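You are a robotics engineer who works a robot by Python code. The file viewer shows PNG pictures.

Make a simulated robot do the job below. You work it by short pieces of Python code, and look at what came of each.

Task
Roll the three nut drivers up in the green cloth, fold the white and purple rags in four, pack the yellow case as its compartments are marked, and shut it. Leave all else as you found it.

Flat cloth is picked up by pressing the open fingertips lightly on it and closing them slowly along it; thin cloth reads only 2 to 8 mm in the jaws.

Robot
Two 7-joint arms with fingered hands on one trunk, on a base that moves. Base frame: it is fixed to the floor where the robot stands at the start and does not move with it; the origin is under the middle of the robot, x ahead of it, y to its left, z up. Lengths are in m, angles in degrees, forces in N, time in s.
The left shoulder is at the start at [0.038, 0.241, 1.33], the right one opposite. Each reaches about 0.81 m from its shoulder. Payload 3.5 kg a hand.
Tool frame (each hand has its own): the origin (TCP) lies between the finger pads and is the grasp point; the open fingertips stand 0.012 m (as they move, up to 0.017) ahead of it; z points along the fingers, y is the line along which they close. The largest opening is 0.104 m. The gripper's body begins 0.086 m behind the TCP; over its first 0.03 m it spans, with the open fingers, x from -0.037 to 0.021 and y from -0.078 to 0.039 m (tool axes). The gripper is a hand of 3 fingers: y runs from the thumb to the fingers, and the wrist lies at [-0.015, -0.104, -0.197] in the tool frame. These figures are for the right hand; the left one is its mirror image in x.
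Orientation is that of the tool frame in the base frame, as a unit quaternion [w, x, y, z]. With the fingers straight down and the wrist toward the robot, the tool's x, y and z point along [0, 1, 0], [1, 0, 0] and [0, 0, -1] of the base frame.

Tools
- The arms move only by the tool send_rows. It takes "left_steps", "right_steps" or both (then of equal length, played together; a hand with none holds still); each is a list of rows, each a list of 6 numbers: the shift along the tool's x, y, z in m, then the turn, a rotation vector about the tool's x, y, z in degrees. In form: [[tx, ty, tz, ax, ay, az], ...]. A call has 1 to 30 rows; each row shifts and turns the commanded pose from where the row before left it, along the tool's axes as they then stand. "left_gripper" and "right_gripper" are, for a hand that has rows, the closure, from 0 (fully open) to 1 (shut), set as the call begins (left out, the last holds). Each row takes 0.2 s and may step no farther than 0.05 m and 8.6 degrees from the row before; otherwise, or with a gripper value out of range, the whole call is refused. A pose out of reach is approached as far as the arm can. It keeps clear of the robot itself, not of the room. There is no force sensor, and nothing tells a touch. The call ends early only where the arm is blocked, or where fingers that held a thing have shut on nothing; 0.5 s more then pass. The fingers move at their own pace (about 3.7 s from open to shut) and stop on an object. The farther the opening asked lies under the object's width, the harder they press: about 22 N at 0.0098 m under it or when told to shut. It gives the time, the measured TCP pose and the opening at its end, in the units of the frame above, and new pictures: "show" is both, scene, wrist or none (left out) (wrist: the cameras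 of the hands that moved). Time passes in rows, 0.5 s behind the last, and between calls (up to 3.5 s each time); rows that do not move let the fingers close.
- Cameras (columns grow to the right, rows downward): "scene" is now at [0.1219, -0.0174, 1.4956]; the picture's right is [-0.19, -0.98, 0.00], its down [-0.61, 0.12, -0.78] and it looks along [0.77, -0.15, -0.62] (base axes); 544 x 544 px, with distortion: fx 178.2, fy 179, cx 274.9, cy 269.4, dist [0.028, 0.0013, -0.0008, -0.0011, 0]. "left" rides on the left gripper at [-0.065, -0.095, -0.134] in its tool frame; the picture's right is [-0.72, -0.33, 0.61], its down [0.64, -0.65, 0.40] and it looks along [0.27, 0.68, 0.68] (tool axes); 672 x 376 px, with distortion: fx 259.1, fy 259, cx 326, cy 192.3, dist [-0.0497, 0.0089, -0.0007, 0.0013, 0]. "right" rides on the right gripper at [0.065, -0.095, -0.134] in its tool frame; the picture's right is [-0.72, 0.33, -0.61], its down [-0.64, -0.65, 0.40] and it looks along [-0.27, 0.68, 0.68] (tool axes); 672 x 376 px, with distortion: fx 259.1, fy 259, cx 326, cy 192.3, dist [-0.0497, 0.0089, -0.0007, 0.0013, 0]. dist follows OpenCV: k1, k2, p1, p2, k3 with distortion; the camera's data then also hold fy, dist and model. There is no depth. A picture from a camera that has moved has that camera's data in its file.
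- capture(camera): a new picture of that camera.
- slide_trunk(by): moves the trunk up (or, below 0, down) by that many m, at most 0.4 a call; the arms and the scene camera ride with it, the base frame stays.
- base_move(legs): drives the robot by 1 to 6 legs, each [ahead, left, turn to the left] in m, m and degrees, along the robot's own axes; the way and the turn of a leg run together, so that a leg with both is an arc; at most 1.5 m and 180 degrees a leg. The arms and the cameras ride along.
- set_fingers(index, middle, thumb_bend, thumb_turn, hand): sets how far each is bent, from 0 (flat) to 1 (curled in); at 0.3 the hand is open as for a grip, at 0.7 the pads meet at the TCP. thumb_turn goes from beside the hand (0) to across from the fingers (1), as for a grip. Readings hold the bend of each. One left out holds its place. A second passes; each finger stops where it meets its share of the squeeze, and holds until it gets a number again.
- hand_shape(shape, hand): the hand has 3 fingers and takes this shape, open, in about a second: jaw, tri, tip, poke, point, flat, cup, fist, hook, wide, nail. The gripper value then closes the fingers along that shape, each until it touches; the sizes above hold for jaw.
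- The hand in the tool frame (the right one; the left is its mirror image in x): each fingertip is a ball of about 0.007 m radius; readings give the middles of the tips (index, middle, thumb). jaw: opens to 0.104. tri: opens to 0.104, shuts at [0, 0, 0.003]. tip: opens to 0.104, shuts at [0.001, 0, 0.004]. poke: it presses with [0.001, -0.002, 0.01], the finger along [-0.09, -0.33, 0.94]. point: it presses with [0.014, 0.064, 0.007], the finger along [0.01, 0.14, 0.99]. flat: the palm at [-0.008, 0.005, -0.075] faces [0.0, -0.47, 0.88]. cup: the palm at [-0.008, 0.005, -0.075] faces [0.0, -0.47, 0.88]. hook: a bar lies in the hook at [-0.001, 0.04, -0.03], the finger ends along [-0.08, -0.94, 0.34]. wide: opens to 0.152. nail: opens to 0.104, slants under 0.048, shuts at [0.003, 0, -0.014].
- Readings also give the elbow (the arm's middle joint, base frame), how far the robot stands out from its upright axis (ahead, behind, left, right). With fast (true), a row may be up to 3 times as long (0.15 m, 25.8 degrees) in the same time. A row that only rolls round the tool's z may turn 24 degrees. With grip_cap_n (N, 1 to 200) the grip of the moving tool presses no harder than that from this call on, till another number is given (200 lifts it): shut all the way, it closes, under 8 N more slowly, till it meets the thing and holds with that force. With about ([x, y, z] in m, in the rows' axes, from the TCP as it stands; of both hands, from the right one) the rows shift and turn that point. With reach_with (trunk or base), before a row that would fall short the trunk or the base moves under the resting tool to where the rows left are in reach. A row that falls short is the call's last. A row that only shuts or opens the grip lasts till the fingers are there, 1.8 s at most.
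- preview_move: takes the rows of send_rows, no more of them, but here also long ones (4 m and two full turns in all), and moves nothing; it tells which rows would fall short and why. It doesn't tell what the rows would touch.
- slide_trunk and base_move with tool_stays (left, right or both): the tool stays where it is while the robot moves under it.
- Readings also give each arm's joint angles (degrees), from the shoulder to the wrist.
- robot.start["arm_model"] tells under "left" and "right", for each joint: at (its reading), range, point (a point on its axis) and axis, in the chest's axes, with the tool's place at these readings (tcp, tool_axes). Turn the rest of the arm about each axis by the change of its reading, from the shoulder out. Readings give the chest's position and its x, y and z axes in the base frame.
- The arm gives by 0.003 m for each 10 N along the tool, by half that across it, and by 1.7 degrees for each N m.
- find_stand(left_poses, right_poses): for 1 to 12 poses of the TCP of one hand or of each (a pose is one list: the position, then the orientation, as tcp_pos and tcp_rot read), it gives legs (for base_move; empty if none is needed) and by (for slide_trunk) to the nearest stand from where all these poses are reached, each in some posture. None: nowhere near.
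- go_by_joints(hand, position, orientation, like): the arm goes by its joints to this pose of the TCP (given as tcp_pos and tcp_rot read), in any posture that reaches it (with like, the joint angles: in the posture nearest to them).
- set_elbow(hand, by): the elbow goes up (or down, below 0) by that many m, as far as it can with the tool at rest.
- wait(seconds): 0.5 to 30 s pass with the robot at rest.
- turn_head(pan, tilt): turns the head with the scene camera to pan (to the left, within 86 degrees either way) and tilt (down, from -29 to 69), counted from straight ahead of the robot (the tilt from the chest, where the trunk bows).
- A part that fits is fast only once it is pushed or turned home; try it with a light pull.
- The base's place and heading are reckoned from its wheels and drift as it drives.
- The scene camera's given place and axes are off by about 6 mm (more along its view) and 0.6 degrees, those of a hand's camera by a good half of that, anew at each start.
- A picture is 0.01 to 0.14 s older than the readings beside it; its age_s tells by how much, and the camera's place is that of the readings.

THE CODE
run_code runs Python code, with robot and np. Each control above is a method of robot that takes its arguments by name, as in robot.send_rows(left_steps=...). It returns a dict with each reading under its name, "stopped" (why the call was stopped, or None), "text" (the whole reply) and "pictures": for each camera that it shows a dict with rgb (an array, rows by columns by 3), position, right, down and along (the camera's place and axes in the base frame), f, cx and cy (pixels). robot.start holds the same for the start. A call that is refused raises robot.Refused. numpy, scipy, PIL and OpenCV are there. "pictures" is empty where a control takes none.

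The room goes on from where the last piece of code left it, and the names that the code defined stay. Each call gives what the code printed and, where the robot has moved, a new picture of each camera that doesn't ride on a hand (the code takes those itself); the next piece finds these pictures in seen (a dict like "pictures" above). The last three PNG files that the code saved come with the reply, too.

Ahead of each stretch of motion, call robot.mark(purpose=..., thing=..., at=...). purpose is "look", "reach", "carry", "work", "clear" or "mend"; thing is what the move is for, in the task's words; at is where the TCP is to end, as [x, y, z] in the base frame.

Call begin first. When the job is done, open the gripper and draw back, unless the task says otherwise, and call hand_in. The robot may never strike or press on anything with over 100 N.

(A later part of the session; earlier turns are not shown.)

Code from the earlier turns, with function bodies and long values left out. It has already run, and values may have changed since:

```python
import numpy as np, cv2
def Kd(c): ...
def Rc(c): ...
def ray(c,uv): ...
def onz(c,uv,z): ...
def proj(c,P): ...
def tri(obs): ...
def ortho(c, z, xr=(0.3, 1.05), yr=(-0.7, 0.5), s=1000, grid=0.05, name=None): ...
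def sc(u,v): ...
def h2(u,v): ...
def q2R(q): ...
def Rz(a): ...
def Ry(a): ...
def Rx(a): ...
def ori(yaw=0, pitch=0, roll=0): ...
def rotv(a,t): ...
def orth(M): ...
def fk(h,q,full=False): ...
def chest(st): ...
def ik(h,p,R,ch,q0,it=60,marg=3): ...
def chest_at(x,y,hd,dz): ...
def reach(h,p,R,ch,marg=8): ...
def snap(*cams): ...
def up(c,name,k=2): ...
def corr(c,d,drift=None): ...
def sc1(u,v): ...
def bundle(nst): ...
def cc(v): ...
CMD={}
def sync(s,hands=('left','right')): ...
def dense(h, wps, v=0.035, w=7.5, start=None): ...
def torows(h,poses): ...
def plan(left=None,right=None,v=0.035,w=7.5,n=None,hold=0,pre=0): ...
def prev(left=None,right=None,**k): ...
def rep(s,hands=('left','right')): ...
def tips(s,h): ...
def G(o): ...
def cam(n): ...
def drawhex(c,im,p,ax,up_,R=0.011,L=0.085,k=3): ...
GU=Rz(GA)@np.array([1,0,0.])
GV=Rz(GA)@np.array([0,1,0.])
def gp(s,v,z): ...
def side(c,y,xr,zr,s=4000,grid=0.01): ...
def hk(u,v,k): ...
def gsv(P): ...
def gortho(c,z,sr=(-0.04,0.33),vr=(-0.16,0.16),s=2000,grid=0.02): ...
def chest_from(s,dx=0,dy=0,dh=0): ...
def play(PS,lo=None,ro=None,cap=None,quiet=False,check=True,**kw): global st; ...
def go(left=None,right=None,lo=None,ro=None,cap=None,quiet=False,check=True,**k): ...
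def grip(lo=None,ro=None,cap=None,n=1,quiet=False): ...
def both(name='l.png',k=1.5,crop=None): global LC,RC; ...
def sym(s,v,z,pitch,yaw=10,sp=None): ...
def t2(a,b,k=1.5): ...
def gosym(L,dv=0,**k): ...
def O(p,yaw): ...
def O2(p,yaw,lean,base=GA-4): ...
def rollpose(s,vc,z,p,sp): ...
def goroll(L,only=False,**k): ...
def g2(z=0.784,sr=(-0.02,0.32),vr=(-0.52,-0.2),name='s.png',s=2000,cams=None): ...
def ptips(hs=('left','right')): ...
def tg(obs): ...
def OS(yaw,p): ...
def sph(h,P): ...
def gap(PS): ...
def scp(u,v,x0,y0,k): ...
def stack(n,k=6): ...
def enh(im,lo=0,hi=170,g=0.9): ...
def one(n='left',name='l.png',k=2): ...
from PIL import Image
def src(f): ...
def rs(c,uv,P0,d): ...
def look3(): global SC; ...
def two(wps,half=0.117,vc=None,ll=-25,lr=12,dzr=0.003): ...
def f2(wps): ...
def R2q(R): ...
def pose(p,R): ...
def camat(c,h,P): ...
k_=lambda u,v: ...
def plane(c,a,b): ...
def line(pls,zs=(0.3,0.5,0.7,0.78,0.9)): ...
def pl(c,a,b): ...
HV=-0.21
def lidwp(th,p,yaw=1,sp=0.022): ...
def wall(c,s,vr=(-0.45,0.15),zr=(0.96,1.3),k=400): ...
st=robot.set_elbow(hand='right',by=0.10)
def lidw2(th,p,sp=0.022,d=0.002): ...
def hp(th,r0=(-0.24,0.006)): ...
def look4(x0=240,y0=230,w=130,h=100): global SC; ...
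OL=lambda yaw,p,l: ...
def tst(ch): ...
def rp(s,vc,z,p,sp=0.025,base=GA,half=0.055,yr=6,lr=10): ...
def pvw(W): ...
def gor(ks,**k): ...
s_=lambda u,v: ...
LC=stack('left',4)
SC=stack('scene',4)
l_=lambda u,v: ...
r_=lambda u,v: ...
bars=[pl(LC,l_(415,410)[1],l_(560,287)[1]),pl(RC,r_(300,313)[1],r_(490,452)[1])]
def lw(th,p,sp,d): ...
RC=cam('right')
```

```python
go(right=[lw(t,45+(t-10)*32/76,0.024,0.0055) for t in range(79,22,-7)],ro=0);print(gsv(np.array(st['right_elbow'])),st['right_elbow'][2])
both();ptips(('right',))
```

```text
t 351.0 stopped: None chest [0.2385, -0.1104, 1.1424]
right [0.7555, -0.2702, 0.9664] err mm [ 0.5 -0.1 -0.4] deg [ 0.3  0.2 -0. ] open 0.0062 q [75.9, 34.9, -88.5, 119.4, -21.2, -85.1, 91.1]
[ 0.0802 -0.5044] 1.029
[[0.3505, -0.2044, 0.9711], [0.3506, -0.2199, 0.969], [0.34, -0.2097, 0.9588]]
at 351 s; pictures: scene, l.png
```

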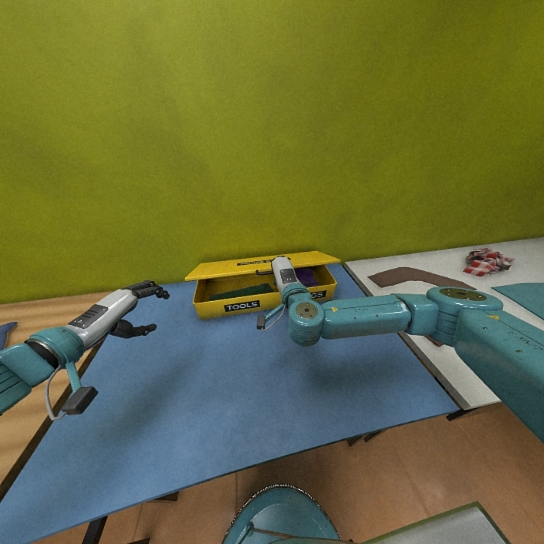

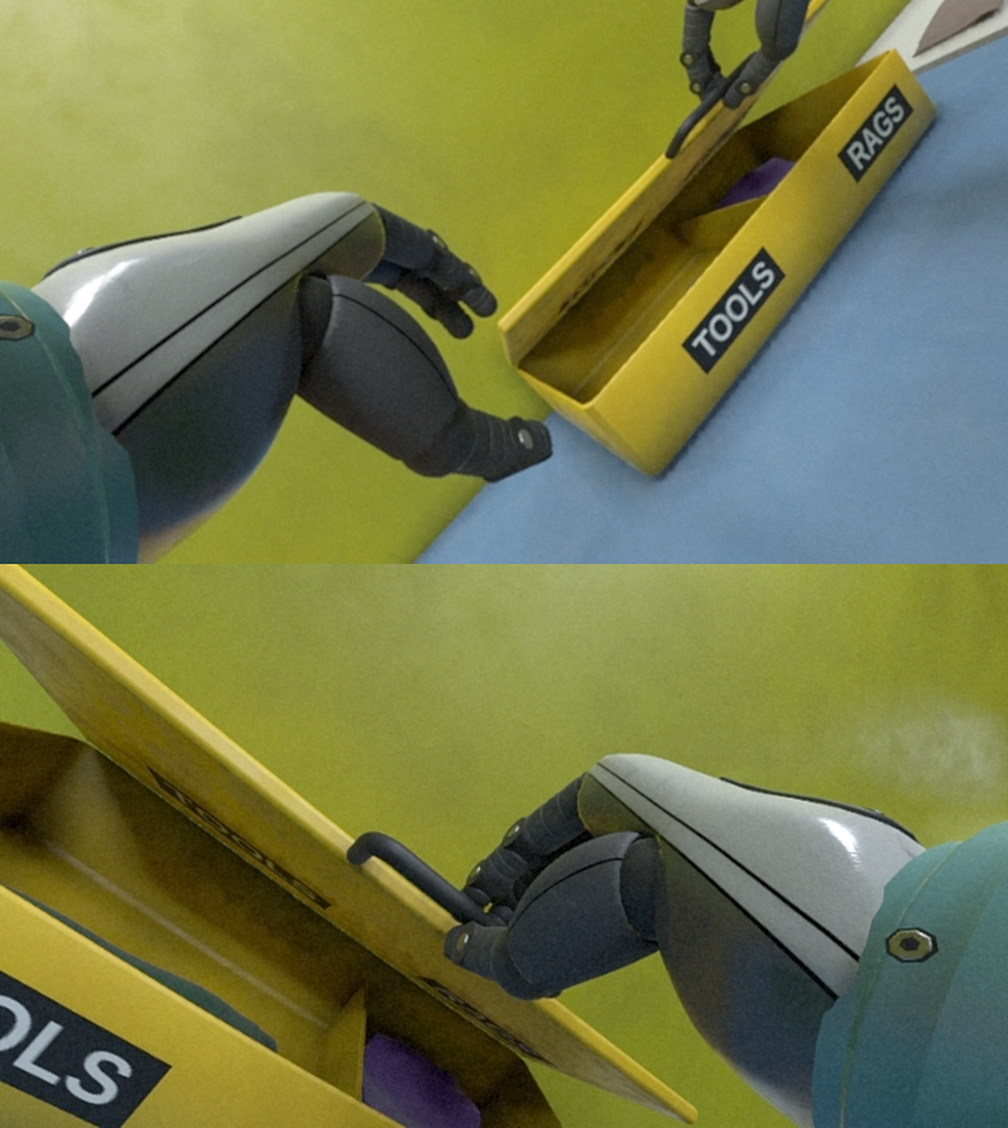

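```python
go(right=[lw(16,47,0.022,0.0055),lw(9,45,0.018,0.0055),lw(3,43,0.011,0.0055),lw(0,42,0.005,0.0055)],hold=1)
both();ptips(('right',))
```

```text
t 353.0 stopped: None chest [0.2384, -0.1105, 1.1426]
right [0.7344, -0.2674, 0.8745] err mm [ 1.2 -0.1  1.6] deg [ 0.4 -0.5 -0.3] open 0.0032 q [68.1, 33.8, -91.8, 114.9, -23.0, -83.3, 95.5]
[[0.3301, -0.2031, 0.8776], [0.3268, -0.2209, 0.8752], [0.3201, -0.2088, 0.8721]]
at 353 s; pictures: scene, l.png
```

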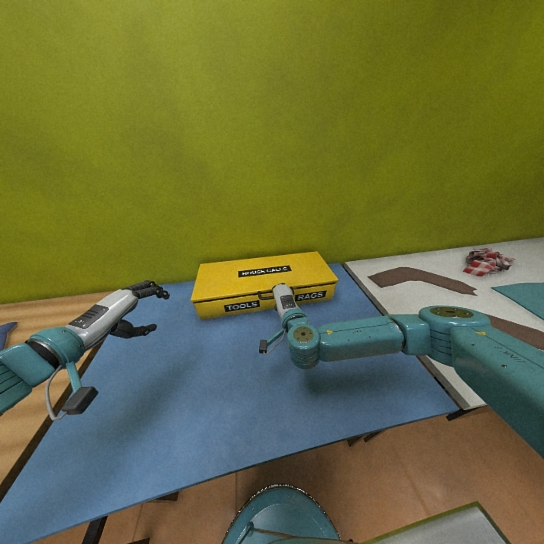

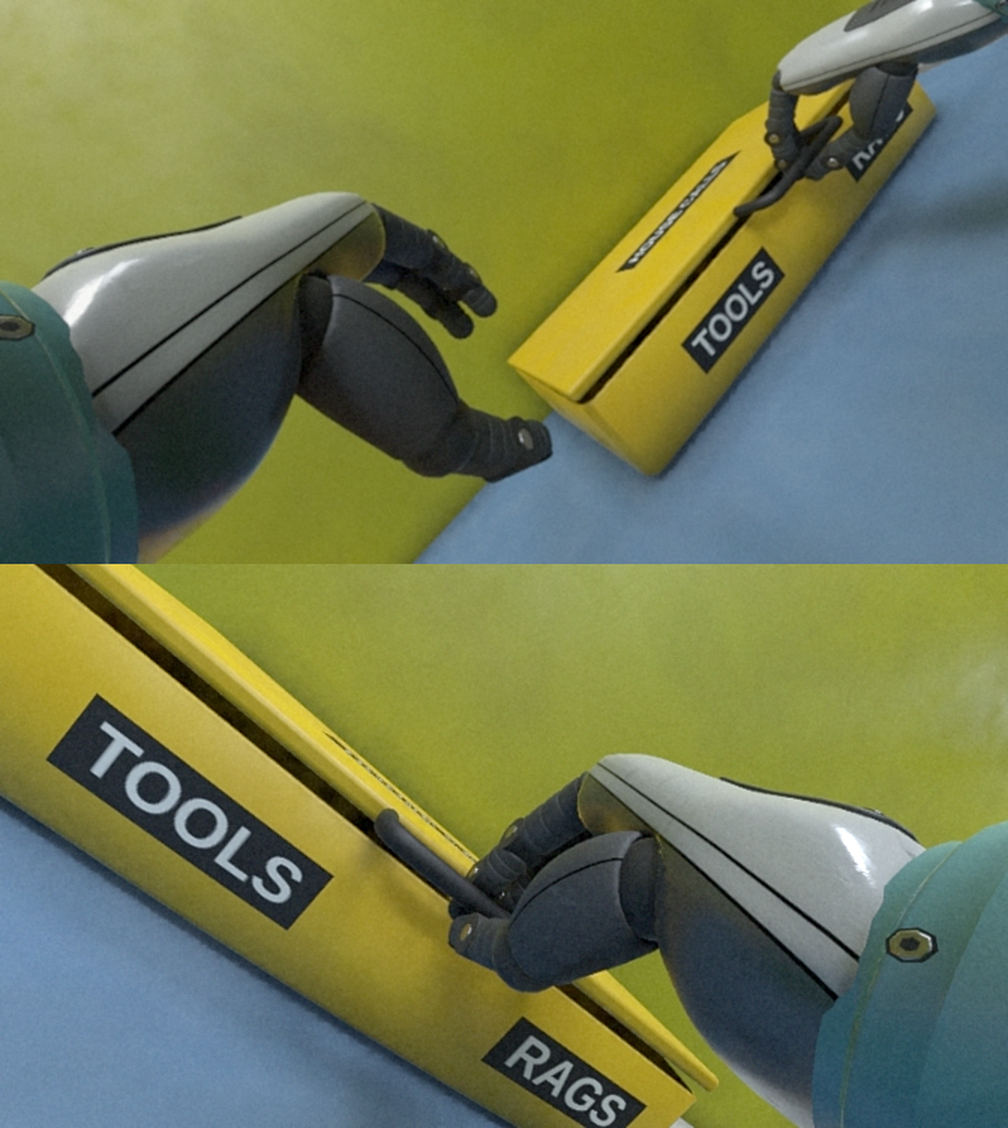

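```python
p0,R0=CMD['right']
go(right=[(p0+[0,0,-0.009]-GU*0.001,R0,0.004)],hold=1)
both();ptips(('right',))
```

```text
t 354.0 stopped: None chest [0.2384, -0.1103, 1.1426]
right [0.7338, -0.267, 0.8669] err mm [1.6 0.2 3. ] deg [ 0.4 -0.  -0.3] open 0.0021 q [67.3, 33.5, -91.9, 114.0, -23.5, -82.9, 95.8]
[[0.3295, -0.2028, 0.8699], [0.3261, -0.2206, 0.8676], [0.3205, -0.2082, 0.8636]]
at 354 s; pictures: scene, l.png
```

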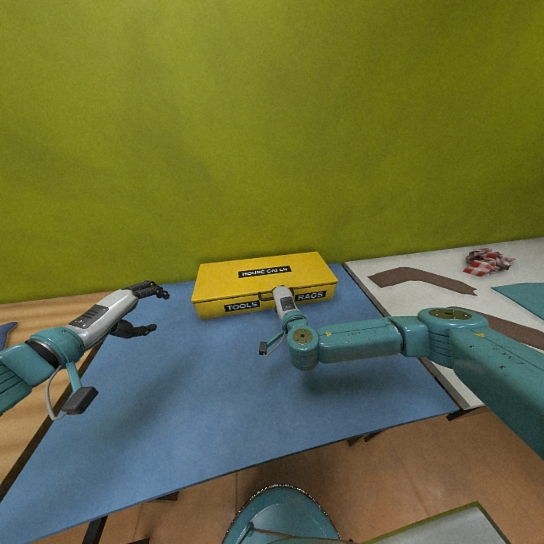

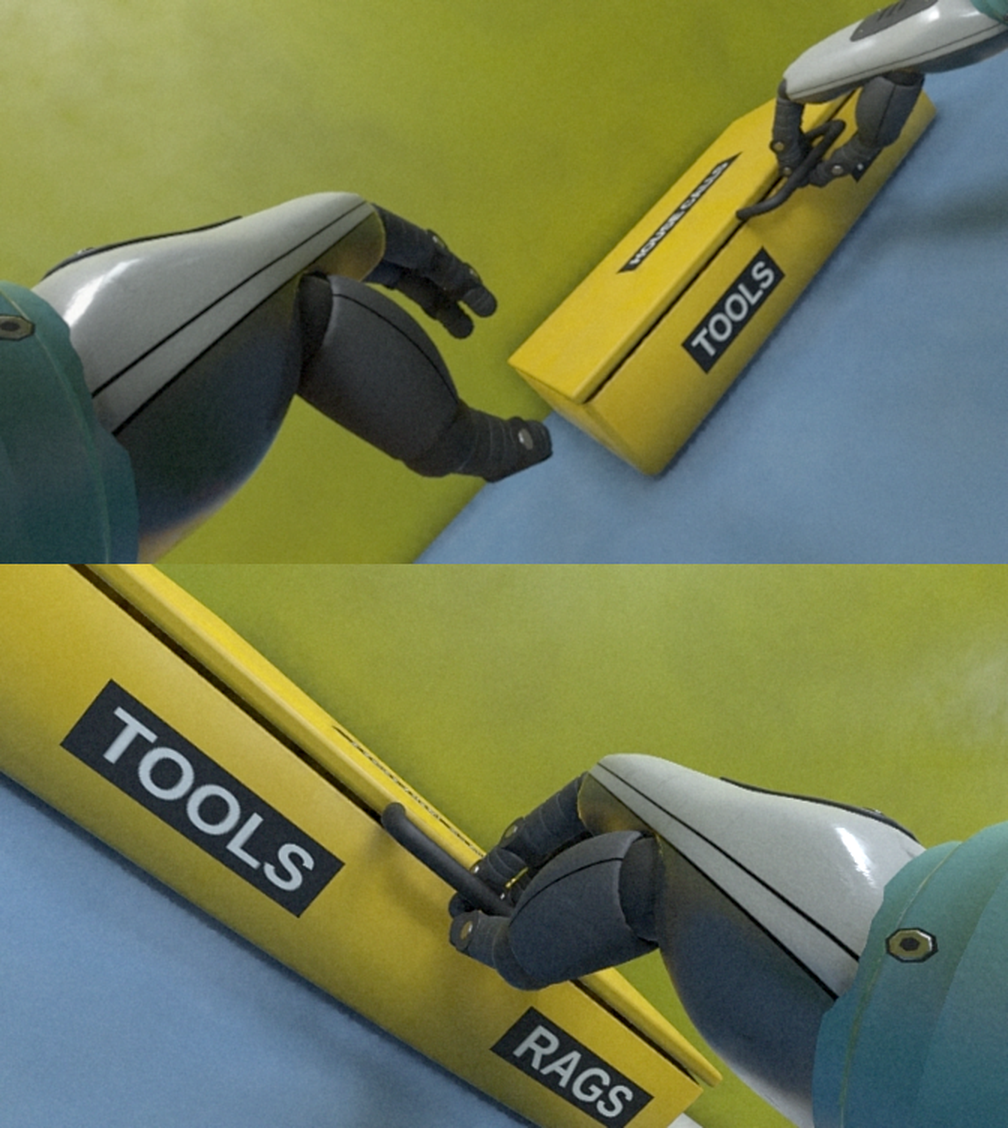

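```python
p0,R0=CMD['right']
go(right=[(p0+[0,0,-0.008]-GU*0.001,R0,0.004)],hold=1)
both();ptips(('right',))
```

```text
t 355.2 stopped: None chest [0.2382, -0.1102, 1.1426]
right [0.7326, -0.2667, 0.8594] err mm [1.4 0.3 3.5] deg [ 0.3 -0.  -0.2] open 0.0039 q [66.4, 33.4, -92.2, 113.2, -24.6, -82.4, 96.4]
[[0.3305, -0.2028, 0.8636], [0.3265, -0.2206, 0.8596], [0.3173, -0.2087, 0.855]]
at 355 s; pictures: scene, l.png
```

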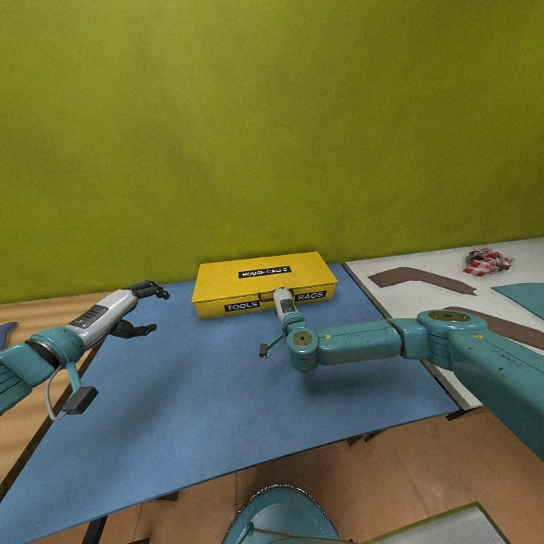

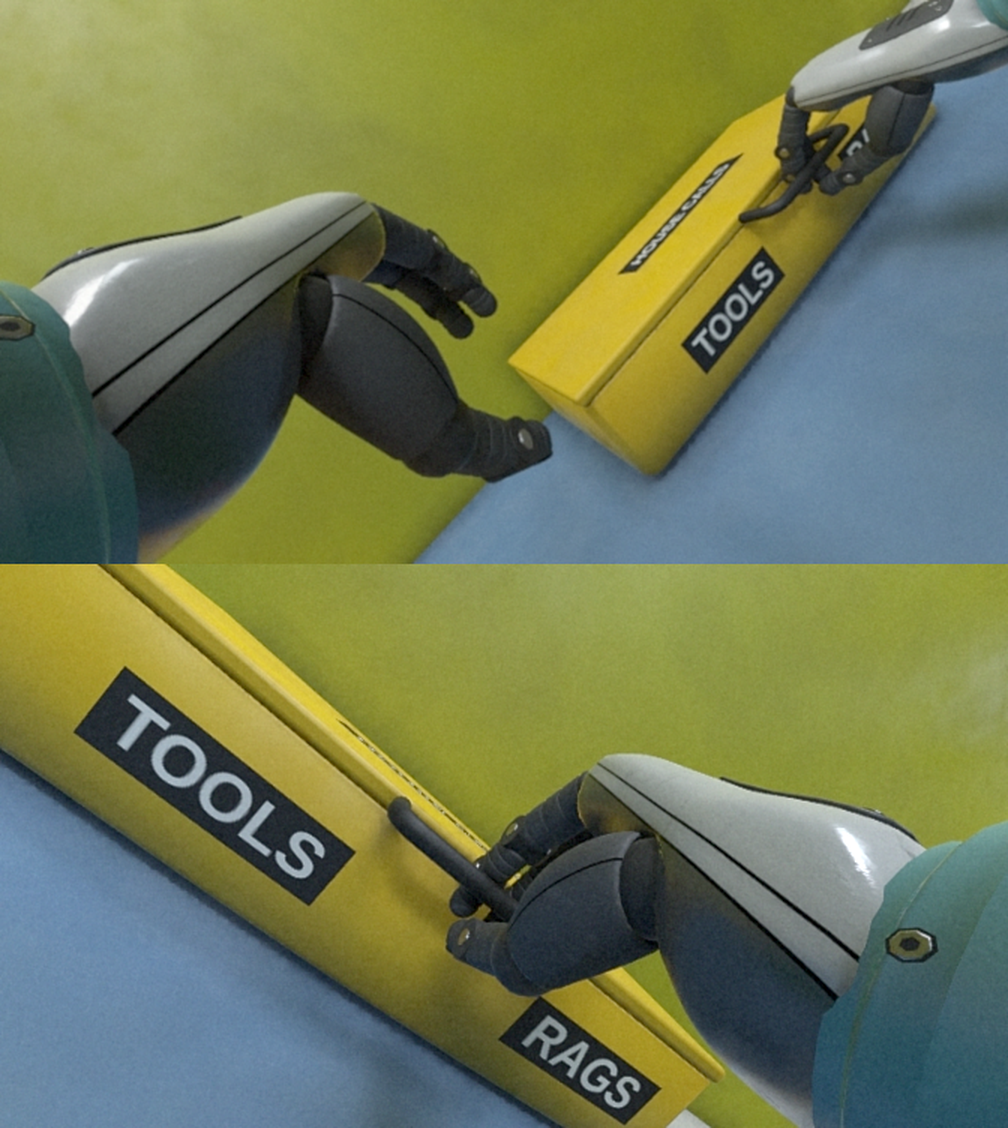

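```python
p0,R0=CMD['right'];pa=gp(0.3165,HV,0.879)
robot.mark(purpose="clear",thing="yellow case",at=list(map(float,gp(0.21,-0.29,0.975))))
go(right=[(p0+[0,0,0.004]+GU*0.001,R0,0.002)],ro=0.024,n=4,quiet=True);print(st['right_opening'])
if st['right_opening']<0.02: grip(ro=0.024,quiet=True);print(st['right_opening'])
go(right=[(pa-R0[:,2]*0.004,R0,0.011),(pa-R0[:,2]*0.04,R0,0.018)],quiet=True)
go(right=[(gp(0.25,-0.25,0.95),OS(8,40),0.03),(gp(0.21,-0.30,0.975),OS(20,38),0.025)],ro=0.07)
LC=stack('left',4);RC=stack('right',4);SC=stack('scene',4)
Image.fromarray(np.vstack([enh(LC['rgb'],0,200,0.8),enh(RC['rgb'],0,200,0.8)])).resize((1008,1128),Image.LANCZOS).save('l.png')
Image.fromarray(enh(SC['rgb'][240:330,180:350],0,220,0.9)).resize((1360,720),Image.BICUBIC).save('s.png')
```

```text
0.0227
right hand would fall short: row 4, 5, 6 (row 4: joint 4 at its end (1 is at the shoulder); short by 0.016 m and 3.0 degrees; the last pose is in reach with the trunk moved by 0.05 m; with reach_with the robot looks for a place from which the rows are in reach)
right fingertips at the last pose, as now bent (base frame): [[0.627, -0.332, 0.983], [0.63, -0.349, 0.983], [0.597, -0.345, 0.96]]
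Traceback (most recent call last):
  File "code173", line 7, in <module>
    go(right=[(gp(0.25,-0.25,0.95),OS(8,40),0.03),(gp(0.21,-0.30,0.975),OS(20,38),0.025)],ro=0.07)
    ~~^^^^^^^^^^^^^^^^^^^^^^^^^^^^^^^^^^^^^^^^^^^^^^^^^^^^^^^^^^^^^^^^^^^^^^^^^^^^^^^^^^^^^^^^^^^^
  File "code34", line 21, in go
    return play(plan(left,right,**k)[0],lo,ro,cap,quiet,check)
  File "code34", line 10, in play
    print(o['text']);raise RuntimeError('preview')
                     ^^^^^^^^^^^^^^^^^^^^^^^^^^^^^
RuntimeError: preview
at 358 s; pictures: scene
```

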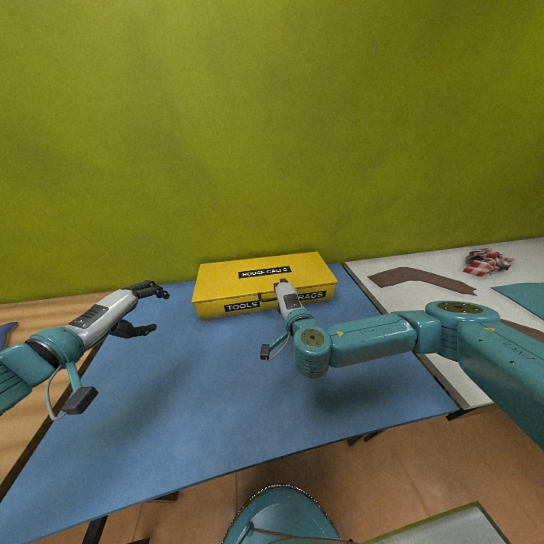

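```python
R=[(gp(0.255,-0.235,0.94),OS(18,34),0.028),(gp(0.215,-0.27,0.965),OS(42,24),0.025)]
prev(right=R)
robot.mark(purpose="clear",thing="yellow case",at=list(map(float,R[-1][0])))
go(right=R,ro=0.07)
LC=stack('left',4);RC=stack('right',4);SC=stack('scene',4)
Image.fromarray(np.vstack([enh(LC['rgb'],0,200,0.8),enh(RC['rgb'],0,200,0.8)])).resize((1008,1128),Image.LANCZOS).save('l.png')
Image.fromarray(enh(SC['rgb'][240:330,180:350],0,220,0.9)).resize((1360,720),Image.BICUBIC).save('s.png')
```

```text
6 rows: every row is in reach
right fingertips at the last pose, as now bent (base frame): [[0.632, -0.297, 0.969], [0.642, -0.311, 0.969], [0.606, -0.322, 0.954]]
t 359.3 stopped: None chest [0.238, -0.1103, 1.1428]
right [0.6195, -0.3125, 0.9656] err mm [-0.6  0.1  0.6] deg [ 0.3 -0.1  0.2] open 0.0714 q [96.8, 73.8, -94.7, 137.7, 42.7, -32.9, 47.7]
at 359 s; pictures: scene, l.png, s.png
```

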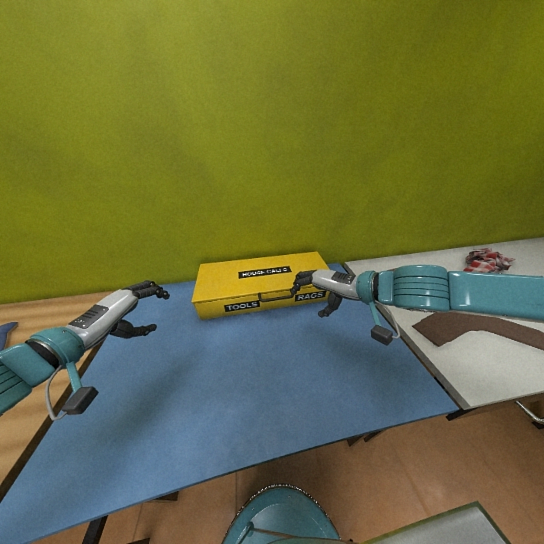

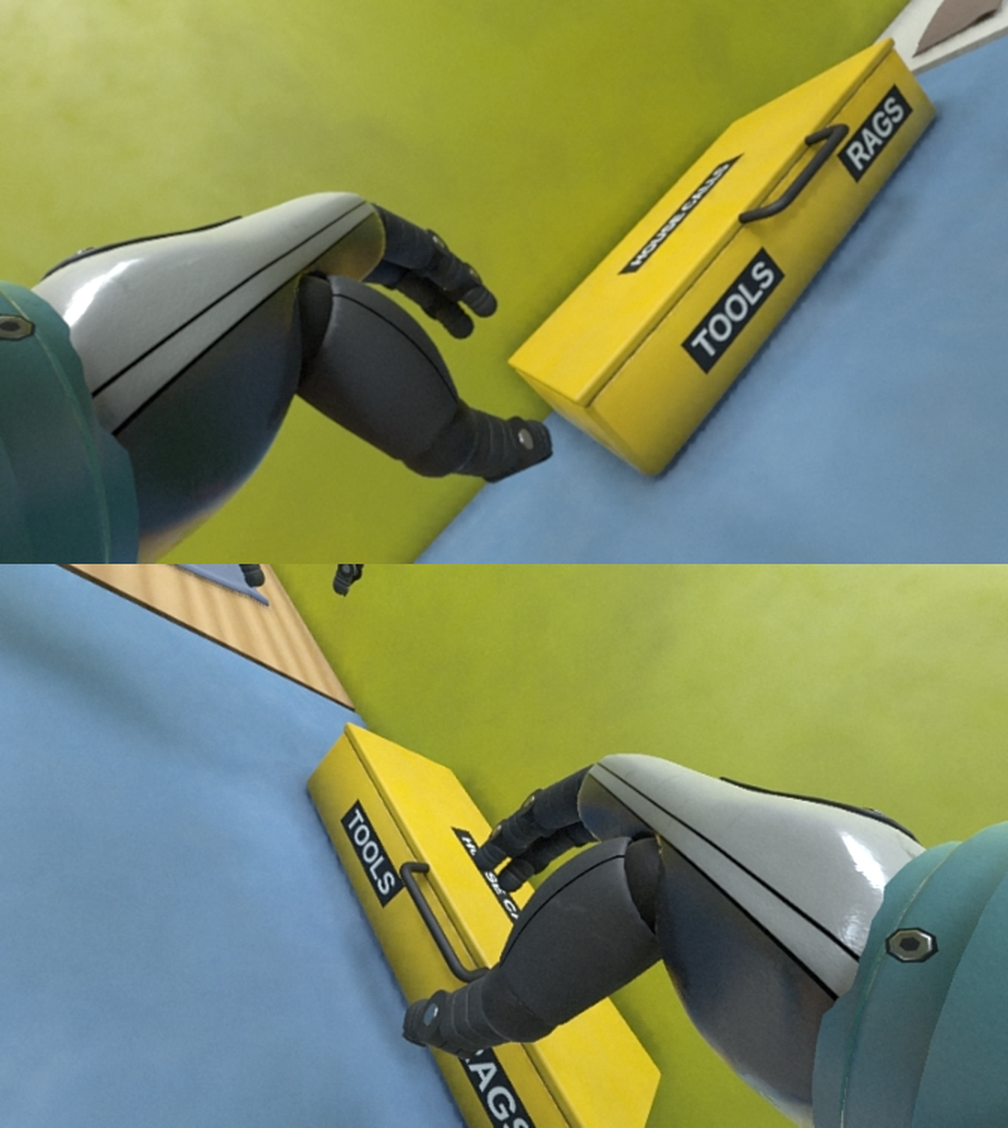

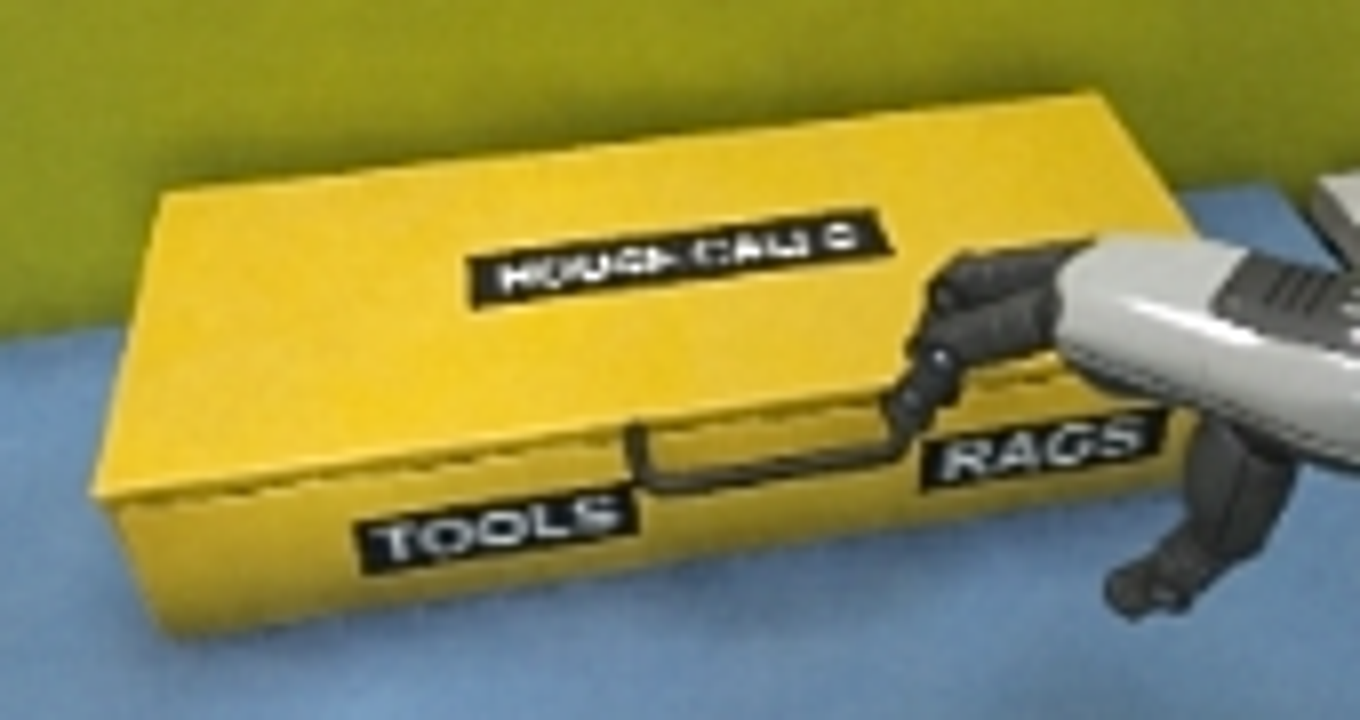

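```python
l_=lambda u,v:(LC,hk(u,v,1.5));r_=lambda u,v:(RC,hk(u,v-564,1.5));s_=lambda u,v:(SC,scp(u,v,180,240,8))
print('post L (was 0.3506,-0.1509,0.8785)');tg([l_(742,218),r_(424,868),s_(636,430)])
print('lid FL (was 0.3491,0.0602,0.8824)');tg([l_(578,393),r_(349,723),s_(93,492)])
print('label (was 0.3489,-0.0307,0.8463)');tg([l_(681,346),r_(358,800),s_(352,523)])
ptips()
```

```text
post L (was 0.3506,-0.1509,0.8785)
[ 0.3482 -0.1512  0.8779] [0.0012, 0.0015, 0.0012]
lid FL (was 0.3491,0.0602,0.8824)
[0.3463 0.0585 0.8844] [0.0012, 0.0013, 0.0016]
label (was 0.3489,-0.0307,0.8463)
[ 0.348  -0.0307  0.8452] [0.0004, 0.0005, 0.0006]
[[0.2639, 0.0714, 0.9923], [0.2719, 0.0873, 0.9925], [0.216, 0.1014, 0.9498], [0.2397, -0.2392, 0.9793], [0.2507, -0.2508, 0.9792], [0.1862, -0.2951, 0.9454]]
at 359 s; pictures: none, as the robot has not moved
```

Request:
hand_in()

```text
Handed in.
```

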